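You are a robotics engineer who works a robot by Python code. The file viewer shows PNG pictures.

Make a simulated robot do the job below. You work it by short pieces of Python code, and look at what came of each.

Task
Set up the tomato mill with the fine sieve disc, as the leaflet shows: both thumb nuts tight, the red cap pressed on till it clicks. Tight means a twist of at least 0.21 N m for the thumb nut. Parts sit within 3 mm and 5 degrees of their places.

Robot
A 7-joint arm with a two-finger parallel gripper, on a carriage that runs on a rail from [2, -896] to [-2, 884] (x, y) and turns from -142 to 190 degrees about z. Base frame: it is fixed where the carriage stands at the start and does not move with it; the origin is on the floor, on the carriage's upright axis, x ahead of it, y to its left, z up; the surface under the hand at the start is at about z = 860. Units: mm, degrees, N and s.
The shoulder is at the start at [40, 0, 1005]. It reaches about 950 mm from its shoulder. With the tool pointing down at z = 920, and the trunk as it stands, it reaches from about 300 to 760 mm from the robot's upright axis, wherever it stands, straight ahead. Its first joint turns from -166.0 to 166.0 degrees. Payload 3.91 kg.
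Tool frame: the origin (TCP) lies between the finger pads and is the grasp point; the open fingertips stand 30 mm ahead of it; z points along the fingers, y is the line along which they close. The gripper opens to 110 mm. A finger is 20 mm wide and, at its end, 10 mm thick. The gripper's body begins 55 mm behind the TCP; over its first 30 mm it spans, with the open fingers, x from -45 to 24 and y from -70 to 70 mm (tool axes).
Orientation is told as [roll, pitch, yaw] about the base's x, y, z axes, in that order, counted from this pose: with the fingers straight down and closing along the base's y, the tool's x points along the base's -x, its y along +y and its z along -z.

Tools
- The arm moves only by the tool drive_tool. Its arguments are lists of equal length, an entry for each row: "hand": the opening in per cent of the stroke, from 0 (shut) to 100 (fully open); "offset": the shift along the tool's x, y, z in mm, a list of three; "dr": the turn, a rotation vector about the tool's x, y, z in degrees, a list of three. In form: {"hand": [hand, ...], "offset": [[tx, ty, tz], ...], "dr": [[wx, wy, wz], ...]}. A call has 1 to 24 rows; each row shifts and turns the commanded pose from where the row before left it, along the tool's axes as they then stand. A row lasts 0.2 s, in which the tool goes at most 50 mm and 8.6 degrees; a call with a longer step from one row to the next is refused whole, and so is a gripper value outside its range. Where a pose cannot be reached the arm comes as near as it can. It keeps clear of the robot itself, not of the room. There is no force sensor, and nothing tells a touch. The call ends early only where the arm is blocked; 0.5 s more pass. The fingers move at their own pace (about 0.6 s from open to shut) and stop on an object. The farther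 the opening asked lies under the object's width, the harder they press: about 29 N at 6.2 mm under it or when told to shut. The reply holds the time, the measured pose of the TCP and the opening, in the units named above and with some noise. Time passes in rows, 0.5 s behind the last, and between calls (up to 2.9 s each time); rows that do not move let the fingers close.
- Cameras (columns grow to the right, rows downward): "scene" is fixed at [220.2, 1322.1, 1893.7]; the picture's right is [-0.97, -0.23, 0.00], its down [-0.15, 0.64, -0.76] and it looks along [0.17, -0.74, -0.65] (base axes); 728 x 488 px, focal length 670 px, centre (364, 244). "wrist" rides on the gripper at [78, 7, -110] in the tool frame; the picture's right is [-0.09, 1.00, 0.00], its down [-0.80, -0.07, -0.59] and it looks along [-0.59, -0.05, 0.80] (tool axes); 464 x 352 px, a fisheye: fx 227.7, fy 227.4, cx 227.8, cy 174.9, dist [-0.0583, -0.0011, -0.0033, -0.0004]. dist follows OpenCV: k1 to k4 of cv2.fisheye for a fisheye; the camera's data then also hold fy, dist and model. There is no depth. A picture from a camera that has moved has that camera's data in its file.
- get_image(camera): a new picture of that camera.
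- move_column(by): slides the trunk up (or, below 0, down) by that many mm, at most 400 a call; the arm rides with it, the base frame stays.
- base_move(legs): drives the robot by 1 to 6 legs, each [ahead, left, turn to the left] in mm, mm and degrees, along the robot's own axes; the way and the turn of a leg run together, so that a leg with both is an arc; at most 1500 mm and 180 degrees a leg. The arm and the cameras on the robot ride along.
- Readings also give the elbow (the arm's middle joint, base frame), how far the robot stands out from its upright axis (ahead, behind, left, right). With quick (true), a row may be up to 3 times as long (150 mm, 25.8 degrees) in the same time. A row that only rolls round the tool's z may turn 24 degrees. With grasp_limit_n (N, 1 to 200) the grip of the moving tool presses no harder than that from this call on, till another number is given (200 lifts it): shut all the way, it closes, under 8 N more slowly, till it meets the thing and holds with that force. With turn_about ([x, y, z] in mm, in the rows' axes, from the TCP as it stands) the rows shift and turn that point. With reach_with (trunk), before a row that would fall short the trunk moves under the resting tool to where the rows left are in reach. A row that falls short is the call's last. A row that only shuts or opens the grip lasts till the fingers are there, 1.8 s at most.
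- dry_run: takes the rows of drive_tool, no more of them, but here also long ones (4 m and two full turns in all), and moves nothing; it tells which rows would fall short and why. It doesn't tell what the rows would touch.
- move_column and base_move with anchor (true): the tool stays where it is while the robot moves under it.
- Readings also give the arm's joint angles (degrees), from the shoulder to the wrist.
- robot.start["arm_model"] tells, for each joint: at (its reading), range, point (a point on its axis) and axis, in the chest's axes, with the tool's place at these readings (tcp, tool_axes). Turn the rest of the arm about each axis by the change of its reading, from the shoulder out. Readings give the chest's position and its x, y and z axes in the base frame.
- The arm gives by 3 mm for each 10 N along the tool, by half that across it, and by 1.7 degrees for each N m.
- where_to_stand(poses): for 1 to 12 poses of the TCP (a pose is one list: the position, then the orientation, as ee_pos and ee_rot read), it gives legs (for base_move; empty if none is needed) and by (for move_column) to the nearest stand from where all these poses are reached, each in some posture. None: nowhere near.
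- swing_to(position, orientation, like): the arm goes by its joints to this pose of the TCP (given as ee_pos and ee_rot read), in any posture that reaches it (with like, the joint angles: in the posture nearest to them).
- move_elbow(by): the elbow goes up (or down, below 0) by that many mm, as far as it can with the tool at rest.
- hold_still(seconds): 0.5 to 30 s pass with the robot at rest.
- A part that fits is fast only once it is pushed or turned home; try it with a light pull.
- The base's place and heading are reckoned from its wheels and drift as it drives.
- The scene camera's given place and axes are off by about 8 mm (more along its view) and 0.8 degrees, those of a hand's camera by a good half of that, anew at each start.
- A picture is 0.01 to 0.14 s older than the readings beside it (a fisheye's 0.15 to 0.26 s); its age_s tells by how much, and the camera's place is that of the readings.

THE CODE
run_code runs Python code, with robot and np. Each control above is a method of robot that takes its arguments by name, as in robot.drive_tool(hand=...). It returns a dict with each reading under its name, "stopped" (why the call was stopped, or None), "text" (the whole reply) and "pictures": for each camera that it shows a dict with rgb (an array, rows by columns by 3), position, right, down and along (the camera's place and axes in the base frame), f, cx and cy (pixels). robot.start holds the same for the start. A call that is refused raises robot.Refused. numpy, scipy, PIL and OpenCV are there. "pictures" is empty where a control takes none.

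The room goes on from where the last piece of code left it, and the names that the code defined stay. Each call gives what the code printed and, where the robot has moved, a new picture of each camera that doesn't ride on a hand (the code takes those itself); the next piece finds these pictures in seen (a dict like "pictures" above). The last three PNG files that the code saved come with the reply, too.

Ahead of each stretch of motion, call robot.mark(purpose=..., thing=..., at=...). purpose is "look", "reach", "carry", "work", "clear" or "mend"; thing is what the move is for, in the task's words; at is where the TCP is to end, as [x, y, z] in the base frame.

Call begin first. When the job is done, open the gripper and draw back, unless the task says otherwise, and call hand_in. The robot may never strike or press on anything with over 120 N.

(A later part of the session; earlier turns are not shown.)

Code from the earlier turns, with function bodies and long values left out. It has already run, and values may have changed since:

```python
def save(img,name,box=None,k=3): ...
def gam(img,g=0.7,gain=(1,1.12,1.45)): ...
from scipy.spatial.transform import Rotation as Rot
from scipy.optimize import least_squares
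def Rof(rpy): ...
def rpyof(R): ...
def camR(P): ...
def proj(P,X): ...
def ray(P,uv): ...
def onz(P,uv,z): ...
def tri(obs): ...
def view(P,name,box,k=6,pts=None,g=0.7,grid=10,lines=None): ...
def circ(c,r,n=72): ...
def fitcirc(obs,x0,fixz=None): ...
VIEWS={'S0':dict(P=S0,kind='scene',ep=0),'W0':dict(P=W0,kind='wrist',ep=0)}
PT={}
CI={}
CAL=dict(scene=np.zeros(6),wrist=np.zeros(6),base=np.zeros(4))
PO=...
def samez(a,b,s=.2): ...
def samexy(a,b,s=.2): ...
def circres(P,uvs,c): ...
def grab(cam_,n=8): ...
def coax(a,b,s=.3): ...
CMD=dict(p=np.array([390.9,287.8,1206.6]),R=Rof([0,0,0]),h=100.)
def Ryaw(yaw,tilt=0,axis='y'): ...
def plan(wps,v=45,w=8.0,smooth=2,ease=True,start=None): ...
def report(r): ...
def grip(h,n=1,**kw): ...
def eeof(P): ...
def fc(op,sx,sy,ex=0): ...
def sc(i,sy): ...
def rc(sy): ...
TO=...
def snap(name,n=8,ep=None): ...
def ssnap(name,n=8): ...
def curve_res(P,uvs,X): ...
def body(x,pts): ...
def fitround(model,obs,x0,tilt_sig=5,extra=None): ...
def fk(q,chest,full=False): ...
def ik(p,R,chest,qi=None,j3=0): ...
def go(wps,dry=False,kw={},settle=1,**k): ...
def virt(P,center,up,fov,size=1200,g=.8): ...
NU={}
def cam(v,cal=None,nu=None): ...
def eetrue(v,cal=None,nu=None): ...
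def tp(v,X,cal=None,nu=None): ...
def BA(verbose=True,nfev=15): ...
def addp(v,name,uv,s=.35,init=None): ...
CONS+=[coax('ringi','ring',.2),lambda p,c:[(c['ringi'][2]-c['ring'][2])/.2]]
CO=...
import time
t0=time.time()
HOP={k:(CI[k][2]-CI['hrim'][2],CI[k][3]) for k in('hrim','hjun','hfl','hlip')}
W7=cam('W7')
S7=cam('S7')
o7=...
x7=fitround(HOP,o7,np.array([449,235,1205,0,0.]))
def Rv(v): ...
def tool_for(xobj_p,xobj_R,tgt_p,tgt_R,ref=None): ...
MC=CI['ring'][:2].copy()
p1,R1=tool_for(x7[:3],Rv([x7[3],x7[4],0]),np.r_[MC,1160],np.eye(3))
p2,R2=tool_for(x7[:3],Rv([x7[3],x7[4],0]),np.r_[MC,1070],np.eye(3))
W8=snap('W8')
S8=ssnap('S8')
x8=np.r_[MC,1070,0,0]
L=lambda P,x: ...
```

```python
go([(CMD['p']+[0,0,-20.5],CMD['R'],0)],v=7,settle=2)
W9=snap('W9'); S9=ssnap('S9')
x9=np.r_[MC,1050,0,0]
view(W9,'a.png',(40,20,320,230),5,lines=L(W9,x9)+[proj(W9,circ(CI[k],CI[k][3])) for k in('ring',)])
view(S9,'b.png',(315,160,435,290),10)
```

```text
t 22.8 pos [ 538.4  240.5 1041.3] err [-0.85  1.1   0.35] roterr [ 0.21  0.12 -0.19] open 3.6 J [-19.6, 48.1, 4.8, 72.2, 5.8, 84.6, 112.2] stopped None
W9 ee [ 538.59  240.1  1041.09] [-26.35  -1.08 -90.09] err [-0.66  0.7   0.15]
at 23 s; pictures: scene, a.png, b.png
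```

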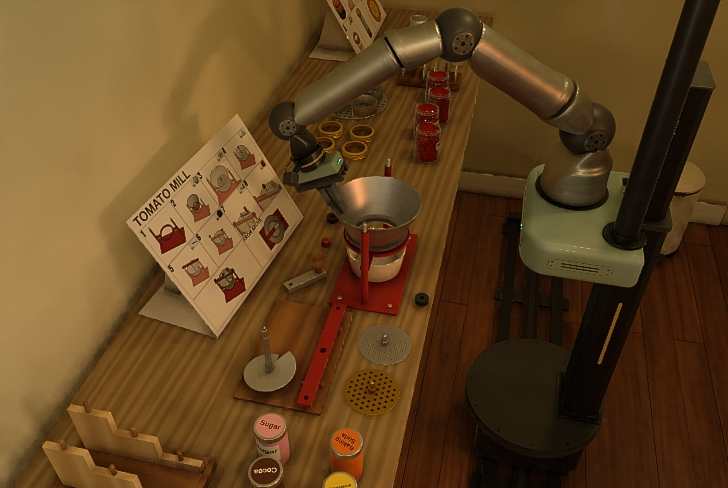

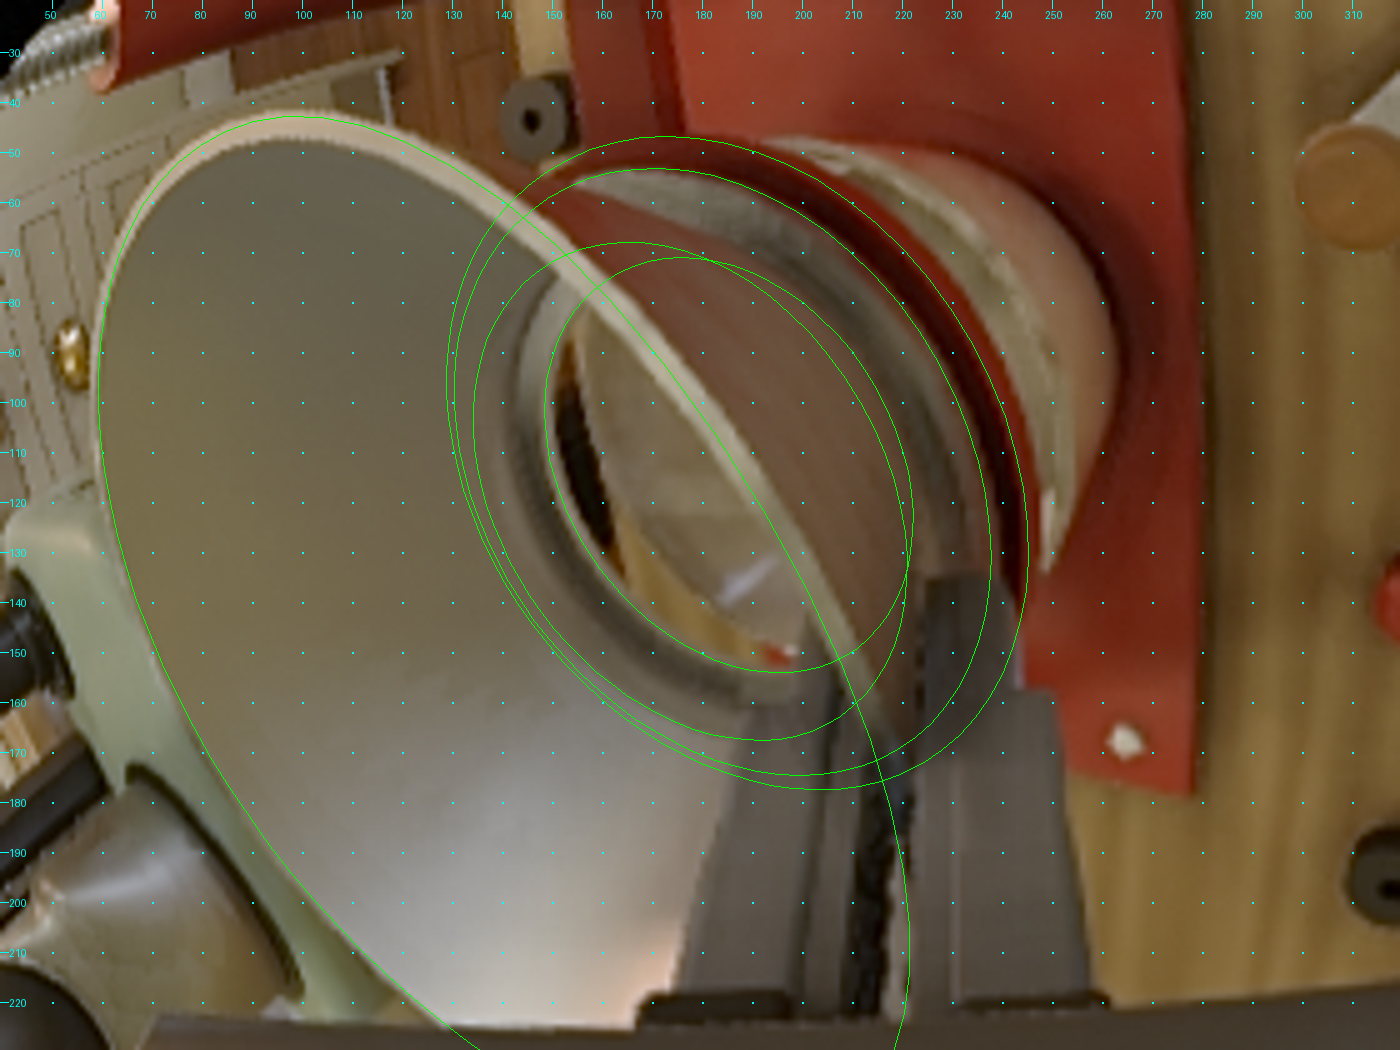

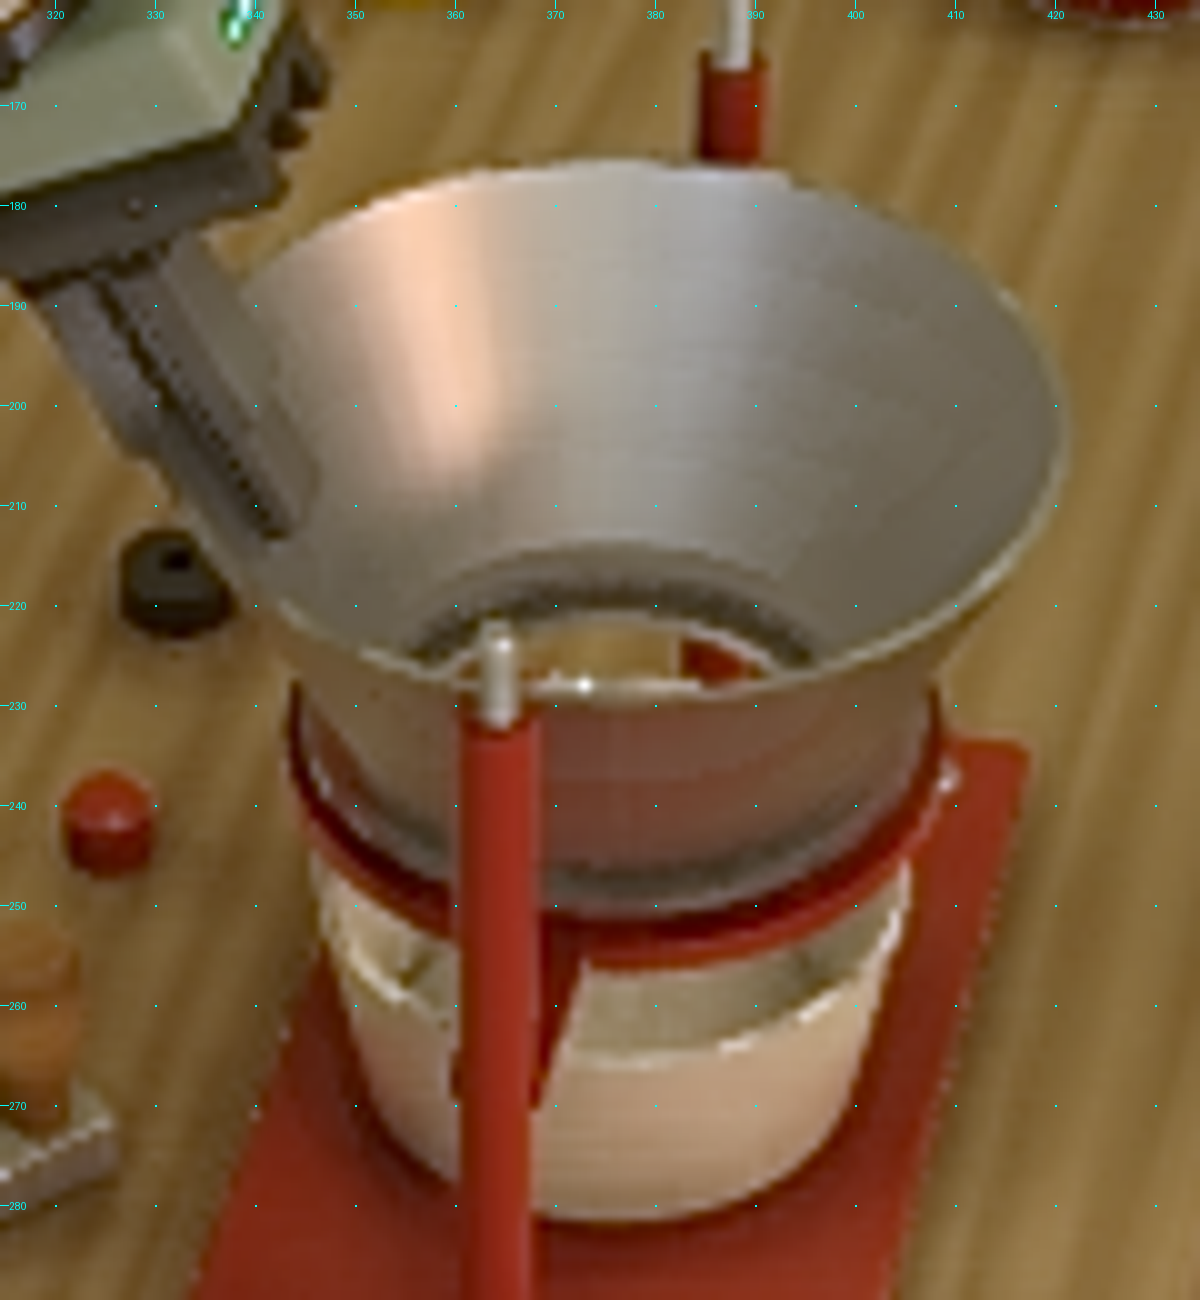

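```python
go([(CMD['p']+[0,0,-1.8],CMD['R'],0)],v=7,settle=0)
robot.mark(purpose='clear',thing='hopper',at=[565,240,1095])
grip(22)
Rd=Ryaw(-45); dh=np.array([383.1,450,965.])
p0=CMD['p'].copy(); Rc=CMD['R'].copy()
go([(p0-Rc[:,2]*58,Rc,22)],v=30,settle=0)
robot.mark(purpose='reach',thing='fine sieve disc',at=[383,450,895])
go([([530,340,1160],Ryaw(-72,14),36),([410,445,1120],Ryaw(-50,2),36),(dh,Rd,36)],v=40,settle=2)
W10=snap('W10',12); S10=ssnap('S10')
view(W10,'a.png',(0,0,464,352),3,grid=20,lines=[proj(W10,circ(CI[k],CI[k][3])) for k in('ring','disc')],pts=proj(W10,[PT[k] for k in PT if not k.startswith('t_')]))
view(S10,'b.png',(315,160,435,290),10,lines=L(S10,x9))
```

```text
t 23.3 pos [ 538.2  239.9 1038.5] err [-1.05  0.5  -0.65] roterr [ 0.21  0.12 -0.19] open 3.6 J [-19.6, 48.1, 4.8, 72.4, 5.8, 84.3, 112.2] stopped None
t 23.9 pos [ 537.6  239.9 1040.6] err [-1.65  0.5   1.45] roterr [ 0.21 -0.08 -0.18] open 24.4 J [-19.6, 47.9, 4.8, 72.7, 5.8, 84.1, 112.2] stopped None
t 25.4 pos [ 564.7  239.3 1092.2] err [-0.14 -1.28  1.01] roterr [ 0.31  0.22 -0.09] open 24.4 J [-19.3, 49.1, 4.3, 61.5, 5.8, 94.2, 112.5] stopped None
t 28.4 pos [385.  450.4 965.2] err [1.9 0.4 0.2] roterr [ 0.21  0.07 -0.3 ] open 39.5 J [-43.3, 43.4, 13.1, 92.6, -12.3, 45.3, 106.8] stopped None
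W10 ee [384.35 449.74 965.51] [  0.03   0.29 -45.21] err [ 1.25 -0.26  0.51]
at 28 s; pictures: scene, a.png, b.png
```

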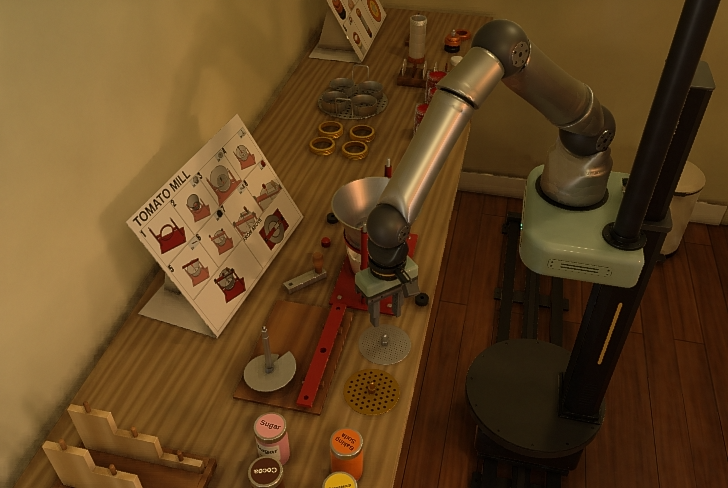

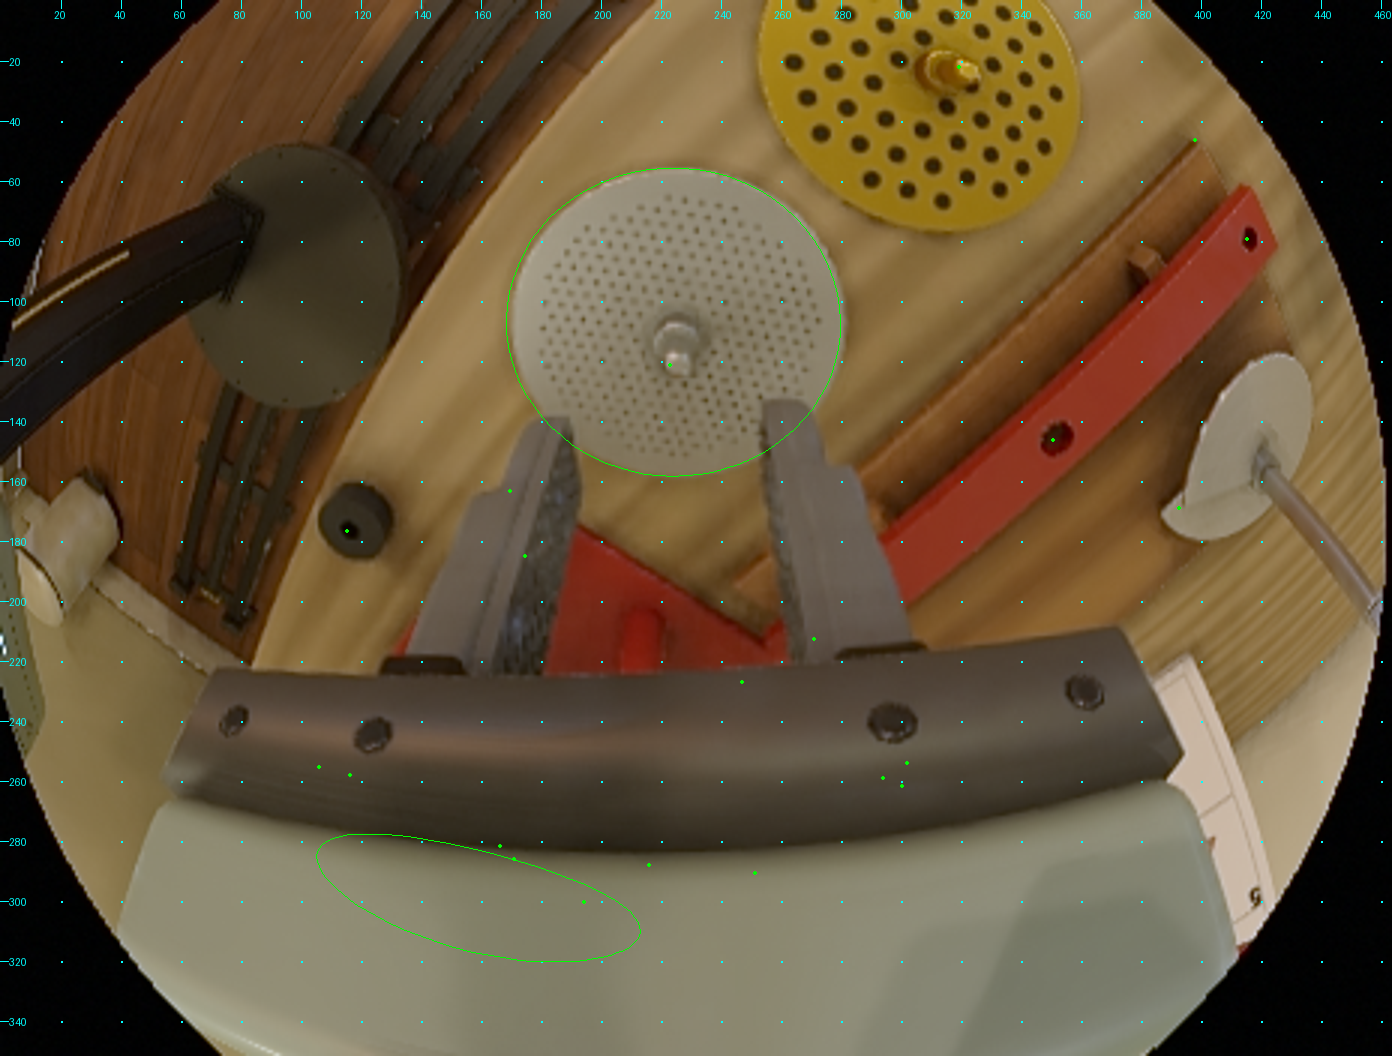

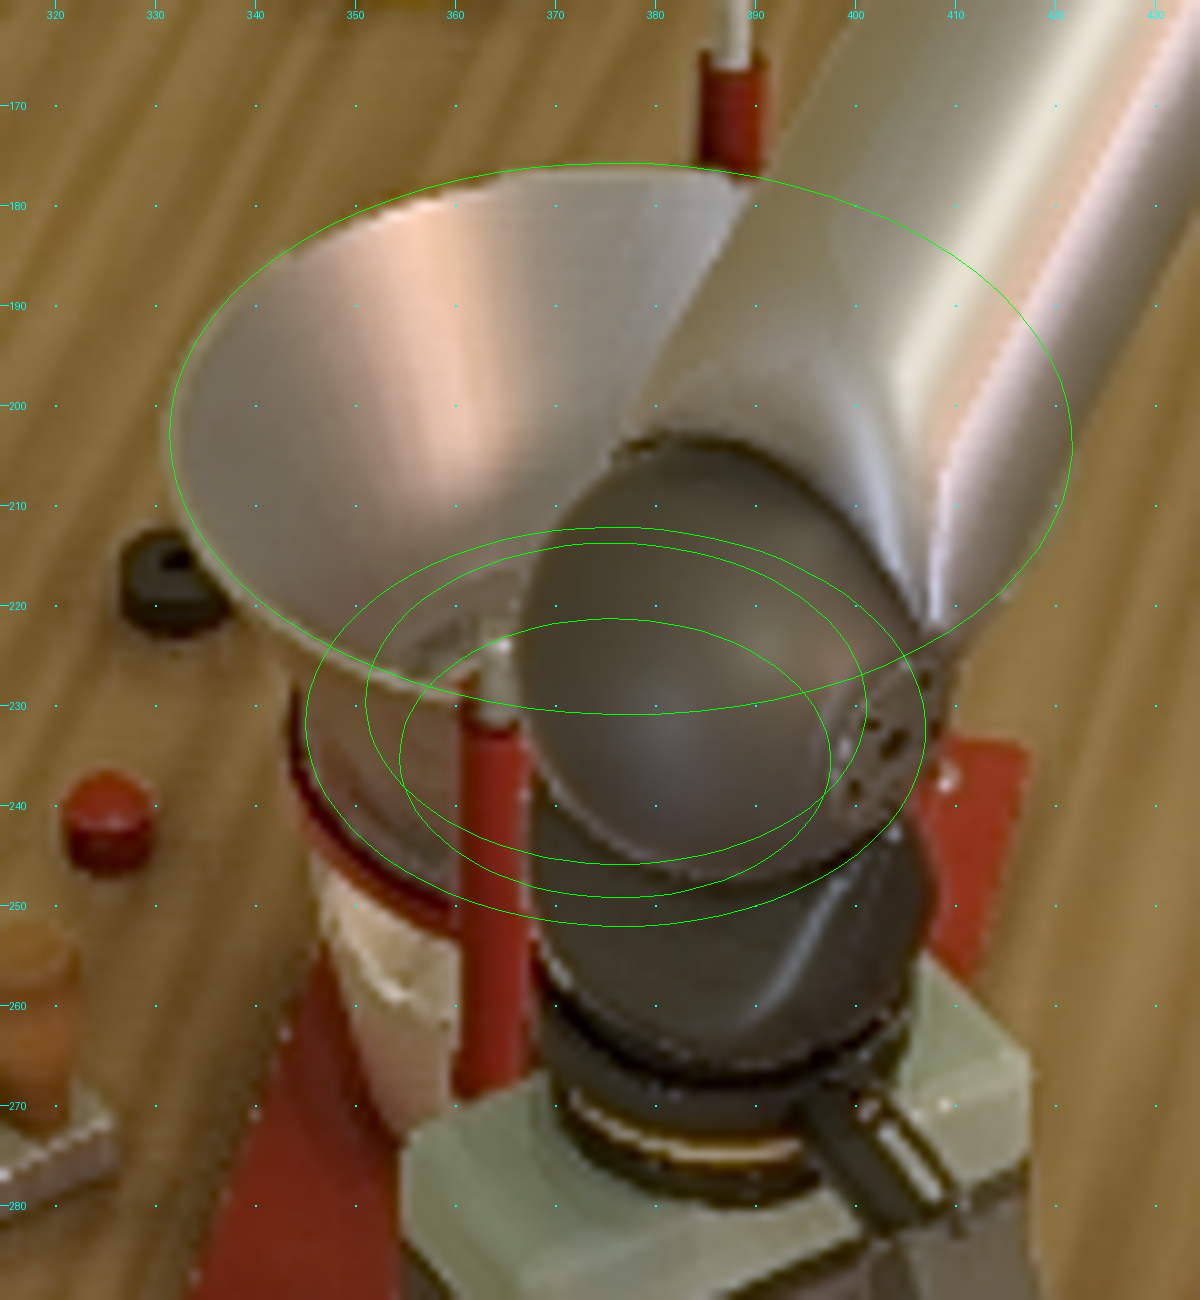

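```python
view(W10,'a.png',(160,45,290,170),10)
view(W10,'b.png',(320,35,464,225),7)
view(W10,'c.png',(95,140,145,200),12)
```

```text
at 28 s; pictures: a.png, b.png, c.png
```

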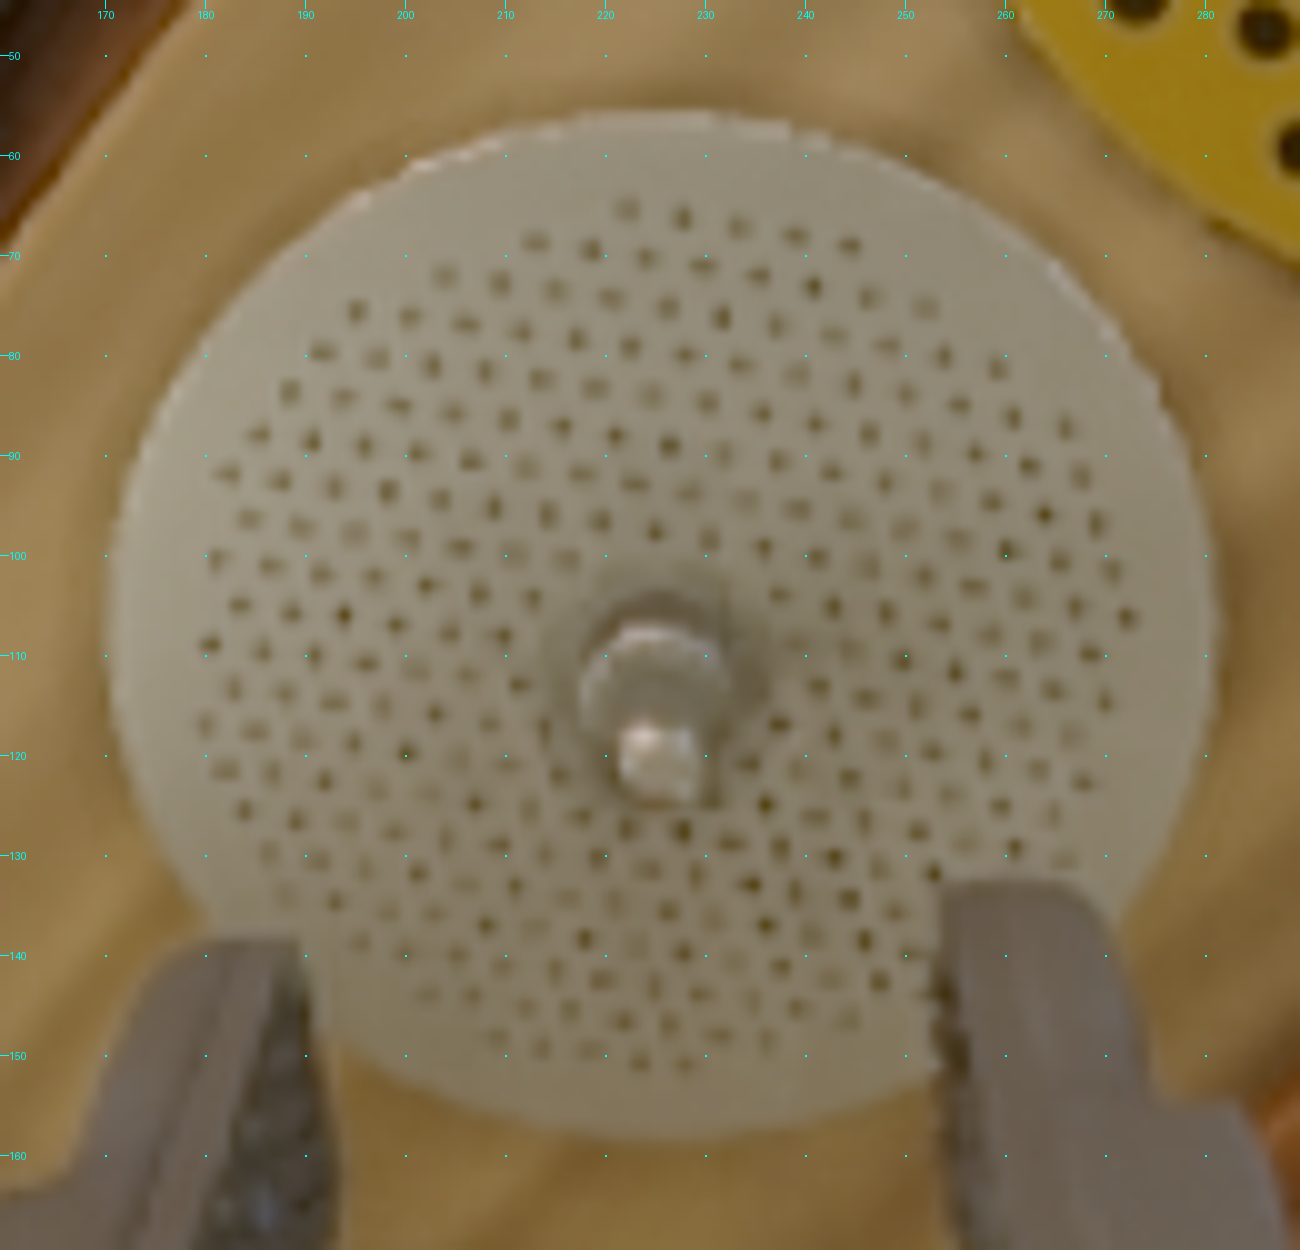

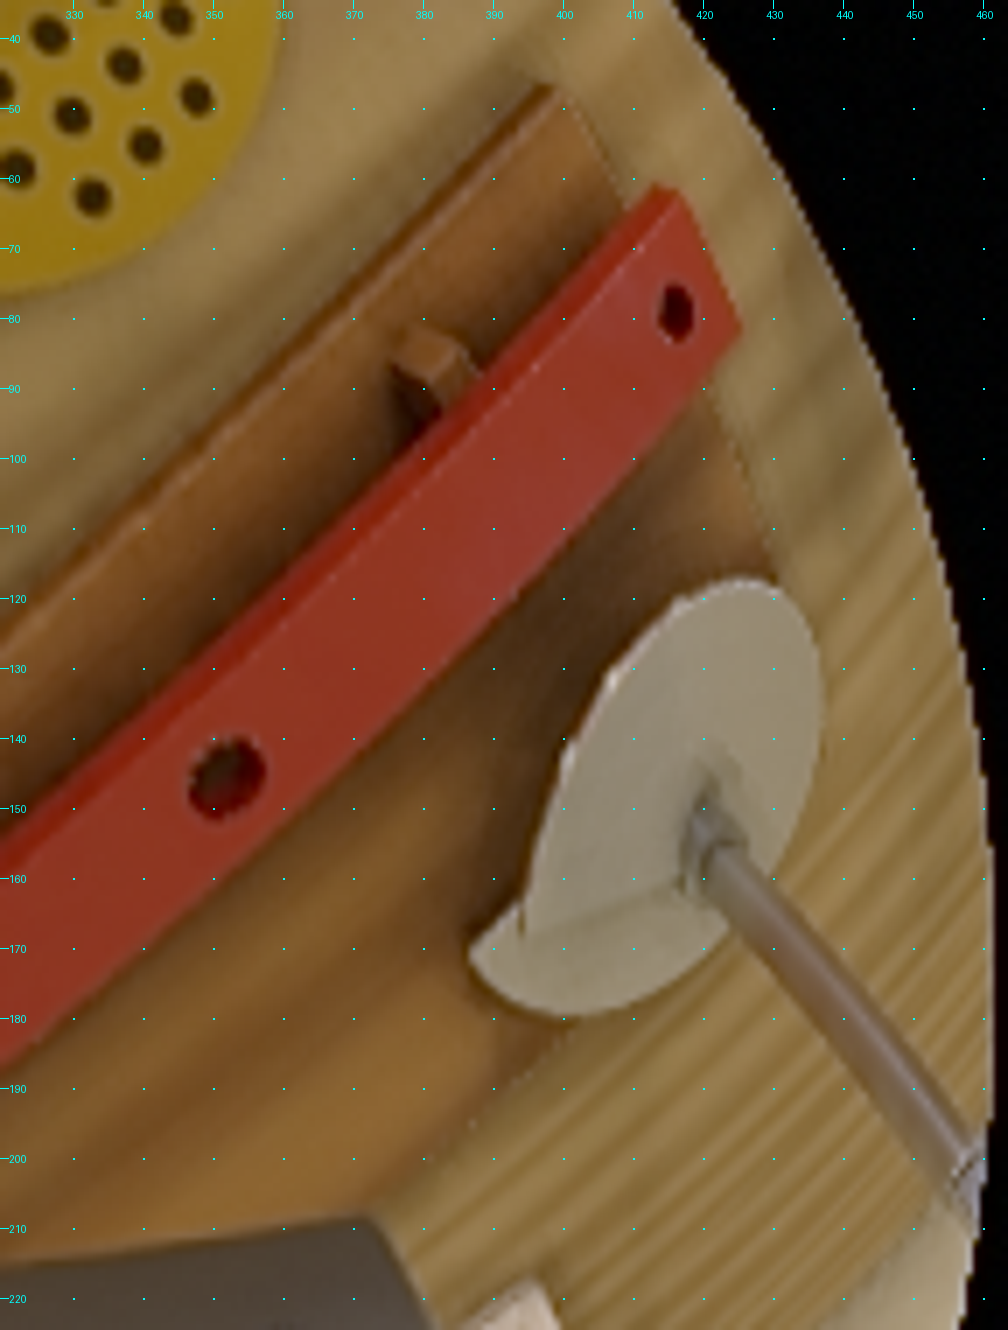

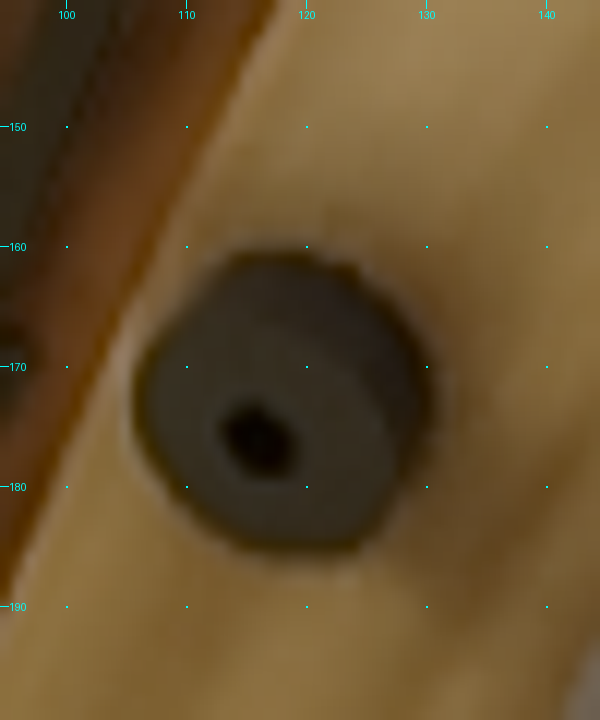

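```python
addp('W10','nutA',(116,176.2));addp('W10','barh2',(351.8,145.6),.4);addp('W10','barh3',(416,79),.5);addp('W10','disctip',(225.4,121.3),.6);addp('W10','gdisctip',(322.3,23.3),.7);addp('W10','bladec',(394.3,168.3),.8)
CO+=[('W10','disc',[(170,106),(173.5,89),(185,72.5),(200,61.7),(225,55.5),(250,61),(265,70.5),(277,86),(281.5,106),(277,126),(250,152.7),(226,158.4),(200,153),(175,128)],.4),
     ('W10','hub',[(217.6,113.5),(220,108.7),(225,106.6),(230,108.5),(232.5,113.5)],.4),('S0','hub',[(380.8,340.5),(387.6,340.5),(384.2,342.6)],.5),
     ('W10','nutAt',[(105.6,173),(110,181.6),(118,185.4),(124,185),(127.8,177),(123,169.5),(116,166.3)],.6),('W0','nutAt',[(233,40),(248.5,40),(240.5,32.8),(240.5,48)],.5),('S0','nutAt',[(414.5,297.5),(428,297.5),(421.3,292.3)],.5)]
CI['hub']=np.array([383,450,875,7.]); CI['nutAt']=np.array([329.6,317.6,877,15.])
CONS+=[coax('hub','disc',.1),coax('nutAt','nutA',.1),lambda p,c:[(c['nutAt'][2]-p['nutA'][2])/.2]]
TO+=[('W10',fc(39.6,1,-1),(189.3,138.4),.6),('W10',fc(39.6,-1,-1),(193.5,163),.8),('W10',fc(39.6,1,1),(253.5,132.8),.6)]
BA(['disc','hub','disctip','nutA','nutAt','barh1','barh2','barh3','ring','studLtip','studRtip','studLbase','rotortip','bladec','t_f','screw1','corner1','hlip','hrim'])
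W10=cam('W10')
for z in (858,860,862): print(z,[np.hypot(*(onz(W10,u,z)[:2]-PT['nutA'][:2])).round(1) for u in [(118,160.3),(126,163.5),(130.5,172)]])
```

```text
rms 0.7236832155149514
  bigc W0 ring [ 0.69 -0.03 -0.05 -0.1  -0.2  -0.24 -0.28 -0.61  1.36  0.73 -1.87 -0.34]
  bigc W0 hjun [ 0.37  1.08  1.52  0.47 -0.54]
  bigc W0 ringi [-1.21 -0.37  0.37  0.58 -1.72 -0.37 -0.06]
  bigc S0 ringi [-0.13 -1.48 -1.03  0.2   0.08  0.43]
scene [-2.94 -6.91 -9.43 -0.27  0.12  0.01] +- [3.32 3.09 3.77 0.12 0.13 0.11]
wrist [ 4.38 -2.09  9.87  0.27 -0.41 -0.27] +- [0.28 0.61 1.02 0.12 0.11 0.08]
base [-0.  0. -0.  0.] +- [4.  6.  0.5 0.4]
nu W0 [-0.17  0.24  0.15  0.05 -0.04 -0.02]
nu W1 [0.08 0.   0.54 0.01 0.01 0.03]
nu W7 [ 0.56  0.21 -0.72  0.   -0.07 -0.07]
nu W10 [-0.49 -0.46 -0.12 -0.    0.01 -0.  ]
disc [383.86 450.55 862.61  53.44] +- [0.69 0.74 1.28 0.24]
hub [383.83 450.54 872.07   6.79] +- [0.69 0.74 1.62 0.24]
disctip [383.97 450.68 890.15] +- [0.73 0.78 1.54]
nutA [330.1  318.3  876.77] +- [0.65 0.73 1.27]
nutAt [330.12 318.32 876.72  14.6 ] +- [0.65 0.73 1.27 0.29]
barh1 [493.32 400.85 888.47] +- [0.86 0.84 1.26]
barh2 [493.28 515.51 888.45] +- [0.85 0.9  1.26]
barh3 [493.24 630.16 888.47] +- [1.01 1.14 1.27]
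ring [448.94 235.86 967.    72.86] +- [0.54 0.62 1.12 0.27]
studLtip [ 448.49  350.54 1084.57] +- [0.69 0.66 1.27]
studRtip [ 449.38  121.22 1084.55] +- [0.75 0.85 1.27]
studLbase [ 448.5   350.54 1065.06] +- [0.7  0.67 1.28]
rotortip [ 577.1   585.43 1010.76] +- [1.49 1.67 1.94]
bladec [553.3  541.91 900.3 ] +- [1.07 1.11 1.47]
t_f [ 9.68  0.97 29.7 ] +- [0.19 0.27 0.87]
screw1 [394.02 350.46 870.3 ] +- [0.75 0.82 1.3 ]
corner1 [374.83 369.2  866.13] +- [0.8  0.87 1.51]
hlip [492.49 -61.97 861.57  46.89] +- [0.88 1.02 1.62 0.35]
hrim [492.43 -61.96 951.98  94.1 ] +- [0.84 0.98 1.28 0.33]
858 [np.float64(10.2), np.float64(8.6), np.float64(12.4)]
860 [np.float64(11.2), np.float64(10.3), np.float64(12.6)]
862 [np.float64(12.3), np.float64(12.0), np.float64(13.1)]
at 28 s; pictures: none, as the robot has not moved
```

```python
gd=np.array([383.1,450.7,903.5])
go([(gd,Rd,22)],v=22,settle=1)
grip(0,1,grasp_limit_n=25)
W11=snap('W11')
view(W11,'a.png',(120,40,340,230),6,lines=[proj(W11,circ(CI[k],CI[k][3])) for k in('hub','disc')])
```

```text
t 29.7 pos [382.6 453.6 903.5] err [-0.5  2.9  0. ] roterr [-0.35 -0.07 -0.2 ] open 24.7 J [-45.2, 49.9, 11.0, 91.7, -13.3, 39.9, 107.9] stopped None
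t 30.8 pos [382.5 452.3 903.8] err [-0.6  1.6  0.3] roterr [-0.28 -0.14 -0.2 ] open 7.1 J [-45.3, 49.8, 10.9, 91.8, -13.4, 39.8, 107.9] stopped None
W11 ee [384.33 453.45 904.71] [ -0.1   -0.22 -45.24] err [1.23 2.75 1.21]
at 31 s; pictures: scene, a.png
```

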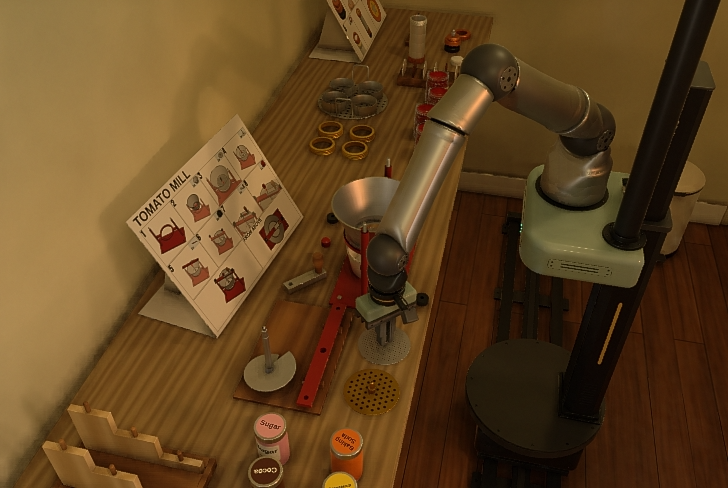

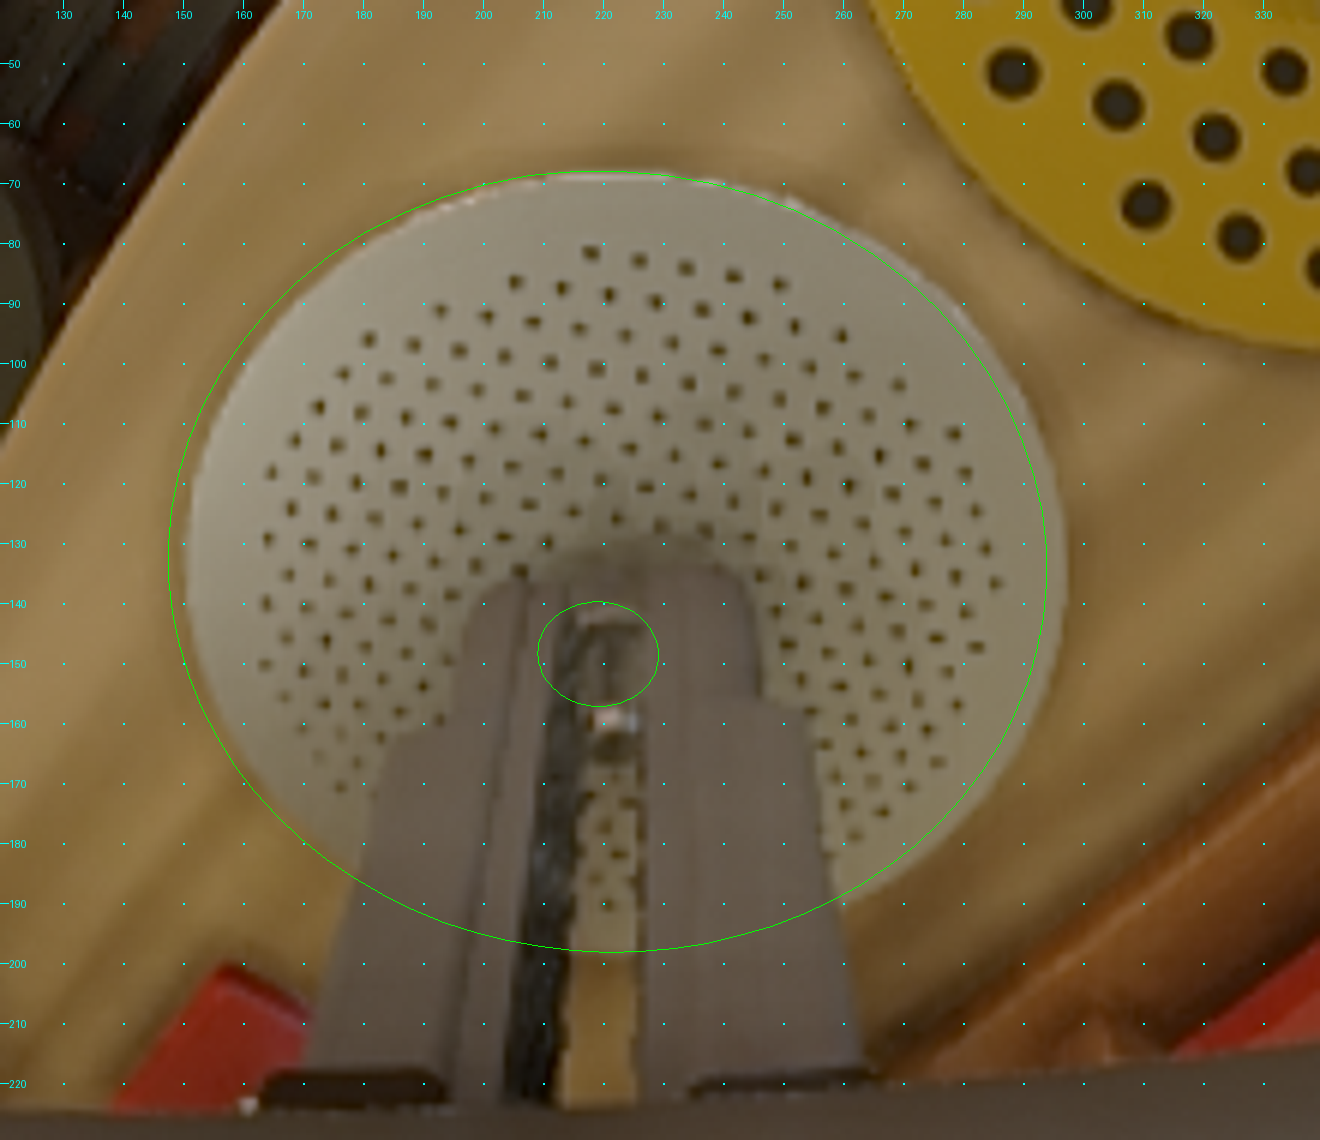

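```python
MC=CI['ring'][:2].copy()
robot.mark(purpose='carry',thing='fine sieve disc',at=[449,236,1005])
go([([378,445,1070],Rd,0),([375,370,1155],Rd,0),(np.r_[MC+[-6,10],1160],Rd,0),(np.r_[MC,1085],Rd,0)],v=38,settle=2)
W12=snap('W12',12); S12=ssnap('S12')
view(W12,'a.png',(0,0,464,352),3,grid=20,lines=L(W12,x9),pts=proj(W12,[PT[k] for k in PT if not k.startswith('t_')]))
view(S12,'b.png',(315,140,435,270),10,lines=L(S12,x9)[:1])
```

```text
t 34.1 pos [ 450.6  237.1 1084.3] err [ 1.66  1.24 -0.7 ] roterr [-0.28 -0.14 -0.2 ] open 7.1 J [-21.9, 21.0, 9.9, 108.2, -4.8, 51.3, 79.5] stopped None
W12 ee [ 450.66  237.19 1083.7 ] [ -0.12  -0.21 -45.18] err [ 1.72  1.34 -1.3 ]
at 34 s; pictures: scene, a.png, b.png
```

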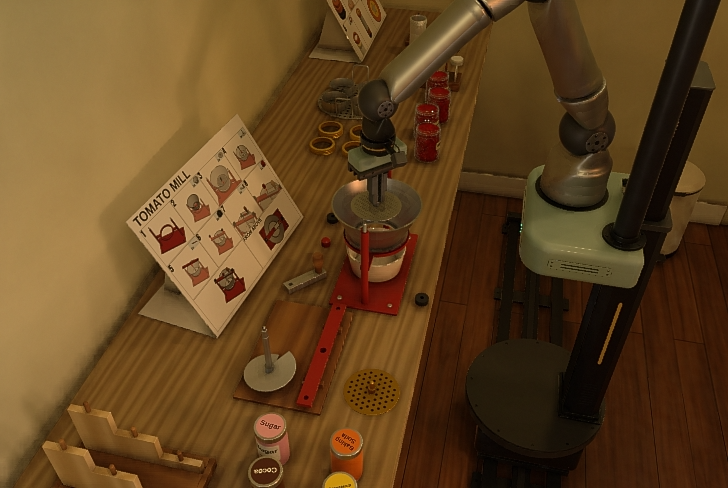

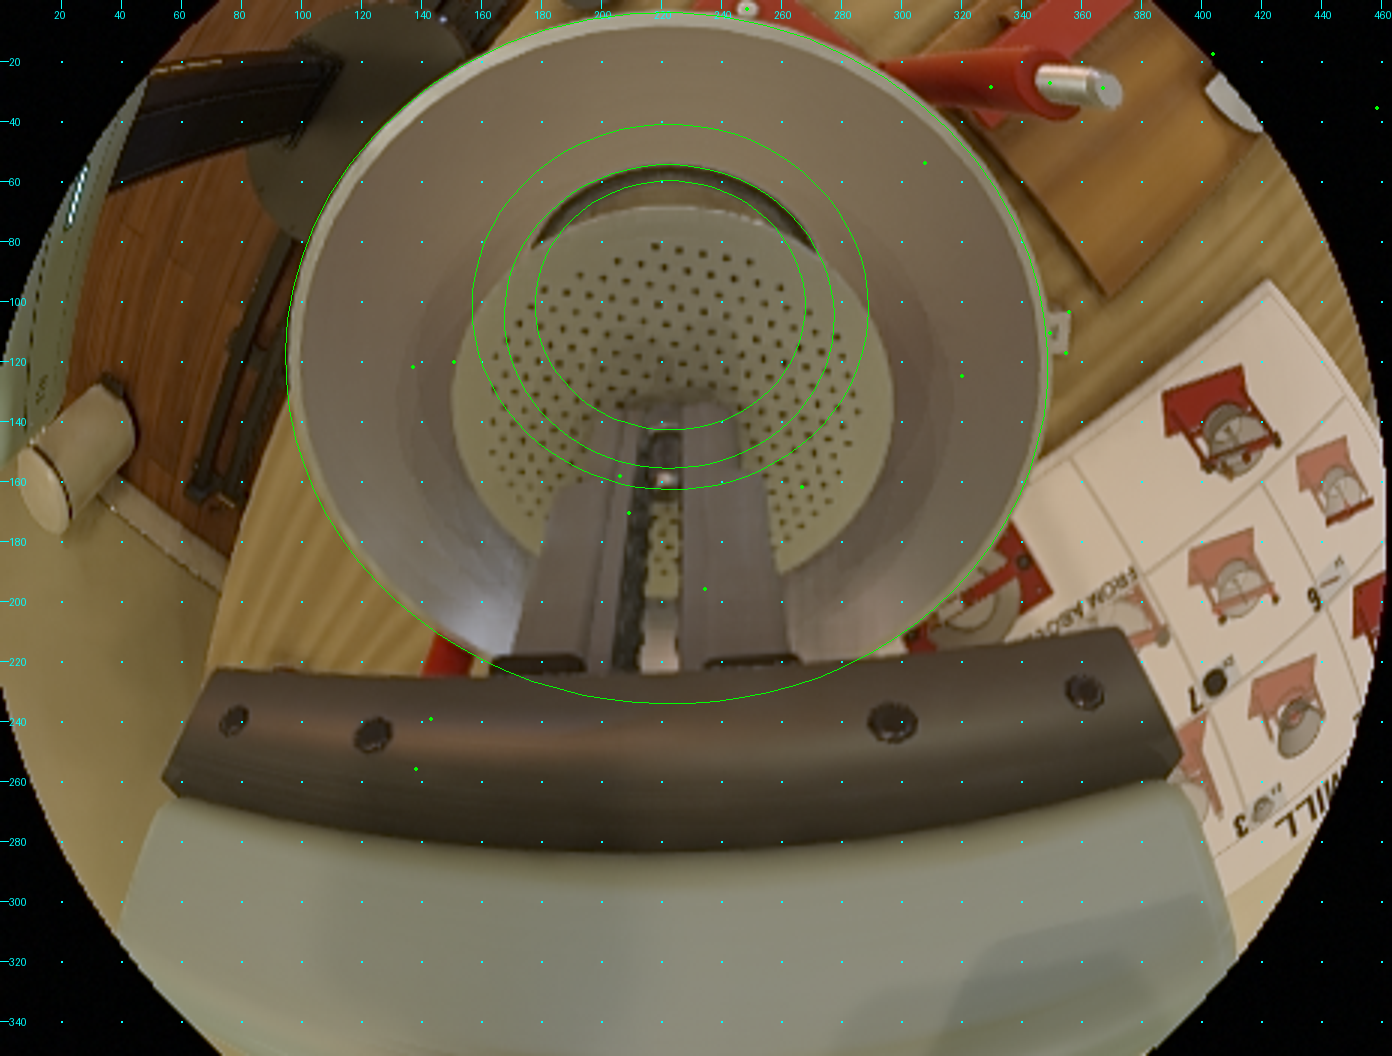

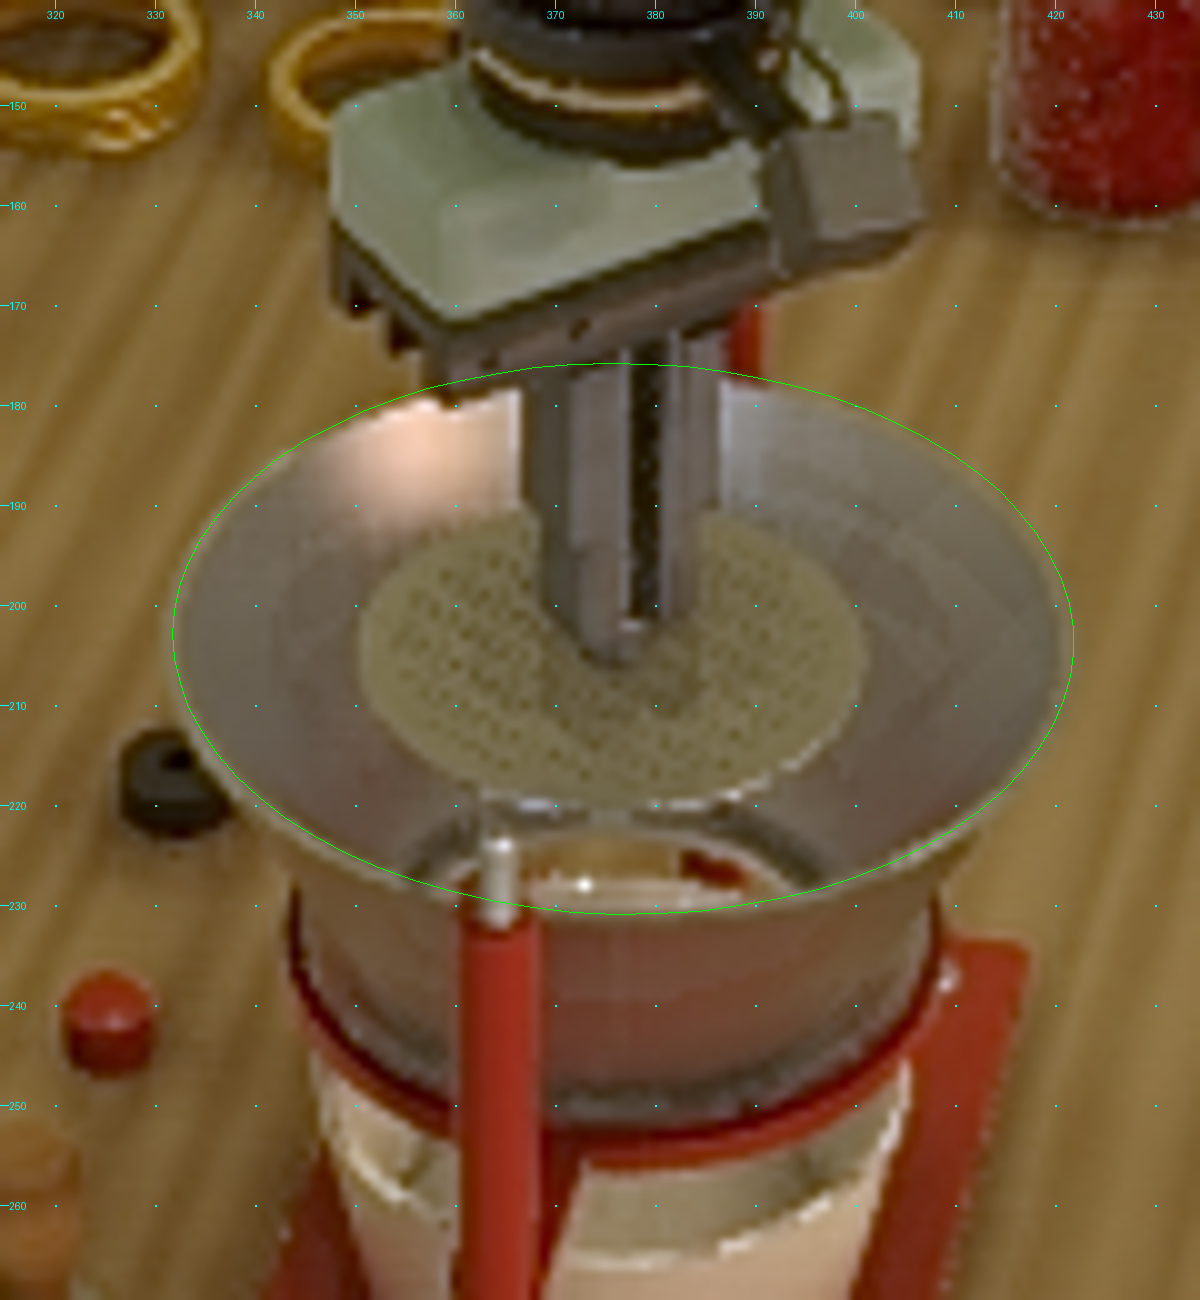

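```python
from scipy.ndimage import map_coordinates, gaussian_filter
def snapedge(P,X,rng=2.5,sign=0,mask=None,ch=None,thr=4,center=None):
    """X: 3D curve points. Finds the strongest edge along the outward normal. sign +1: brighter outside."""
    img=P['rgb'].astype(float); g=img.mean(2) if ch is None else img@np.array(ch,float)
    c=proj(P,X); t=np.gradient(c,axis=0); t/=np.linalg.norm(t,axis=1)[:,None]; n=np.c_[t[:,1],-t[:,0]]
    cc=c.mean(0) if center is None else np.array(center)
    if ((c-cc)*n).sum()<0: n=-n
    s=np.arange(-rng-1,rng+1.01,.1); out=[]
    for a,b,tt in zip(c,n,t):
        if mask and not mask(a): continue
        if not(2<a[0]<g.shape[1]-3 and 2<a[1]<g.shape[0]-3): continue
        pr=np.mean([map_coordinates(g,[a[1]+s*b[1]+k*tt[1],a[0]+s*b[0]+k*tt[0]],order=3,prefilter=False,mode='nearest') for k in(-1,0,1)],0)
        d=np.gradient(pr,.1); d=np.abs(d) if sign==0 else d*sign
        d=d[10:-10]; i=np.argmax(d)
        if 0<i<len(d)-1 and d[i]>thr: out.append(a+b*s[10+i])
    return np.array(out)
dx=np.array([450,237.5,1043,0,0.])
e_d=snapedge(W12,circ(dx,53.4,60),sign=0,mask=lambda a:a[1]<178,thr=1.5,ch=(-.5,1.2,-.7))
e_d2=snapedge(W12,circ(dx,53.4,60),sign=-1,mask=lambda a:a[1]<178,thr=1.5)
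e_r=snapedge(W12,circ(x9,92,80),sign=1,mask=lambda a:a[1]<150,thr=3)
e_j=snapedge(W12,circ([*MC,975.3],54,90),sign=1,mask=lambda a:a[1]<76,thr=3)
view(W12,'a.png',(90,0,355,225),5,pts=np.vstack([e_d,e_d2,e_r,e_j]))
view(W12,'b.png',(315,0,385,55),16)
view(W12,'c.png',(340,90,365,125),16)
```

```text
at 34 s; pictures: a.png, b.png, c.png
```

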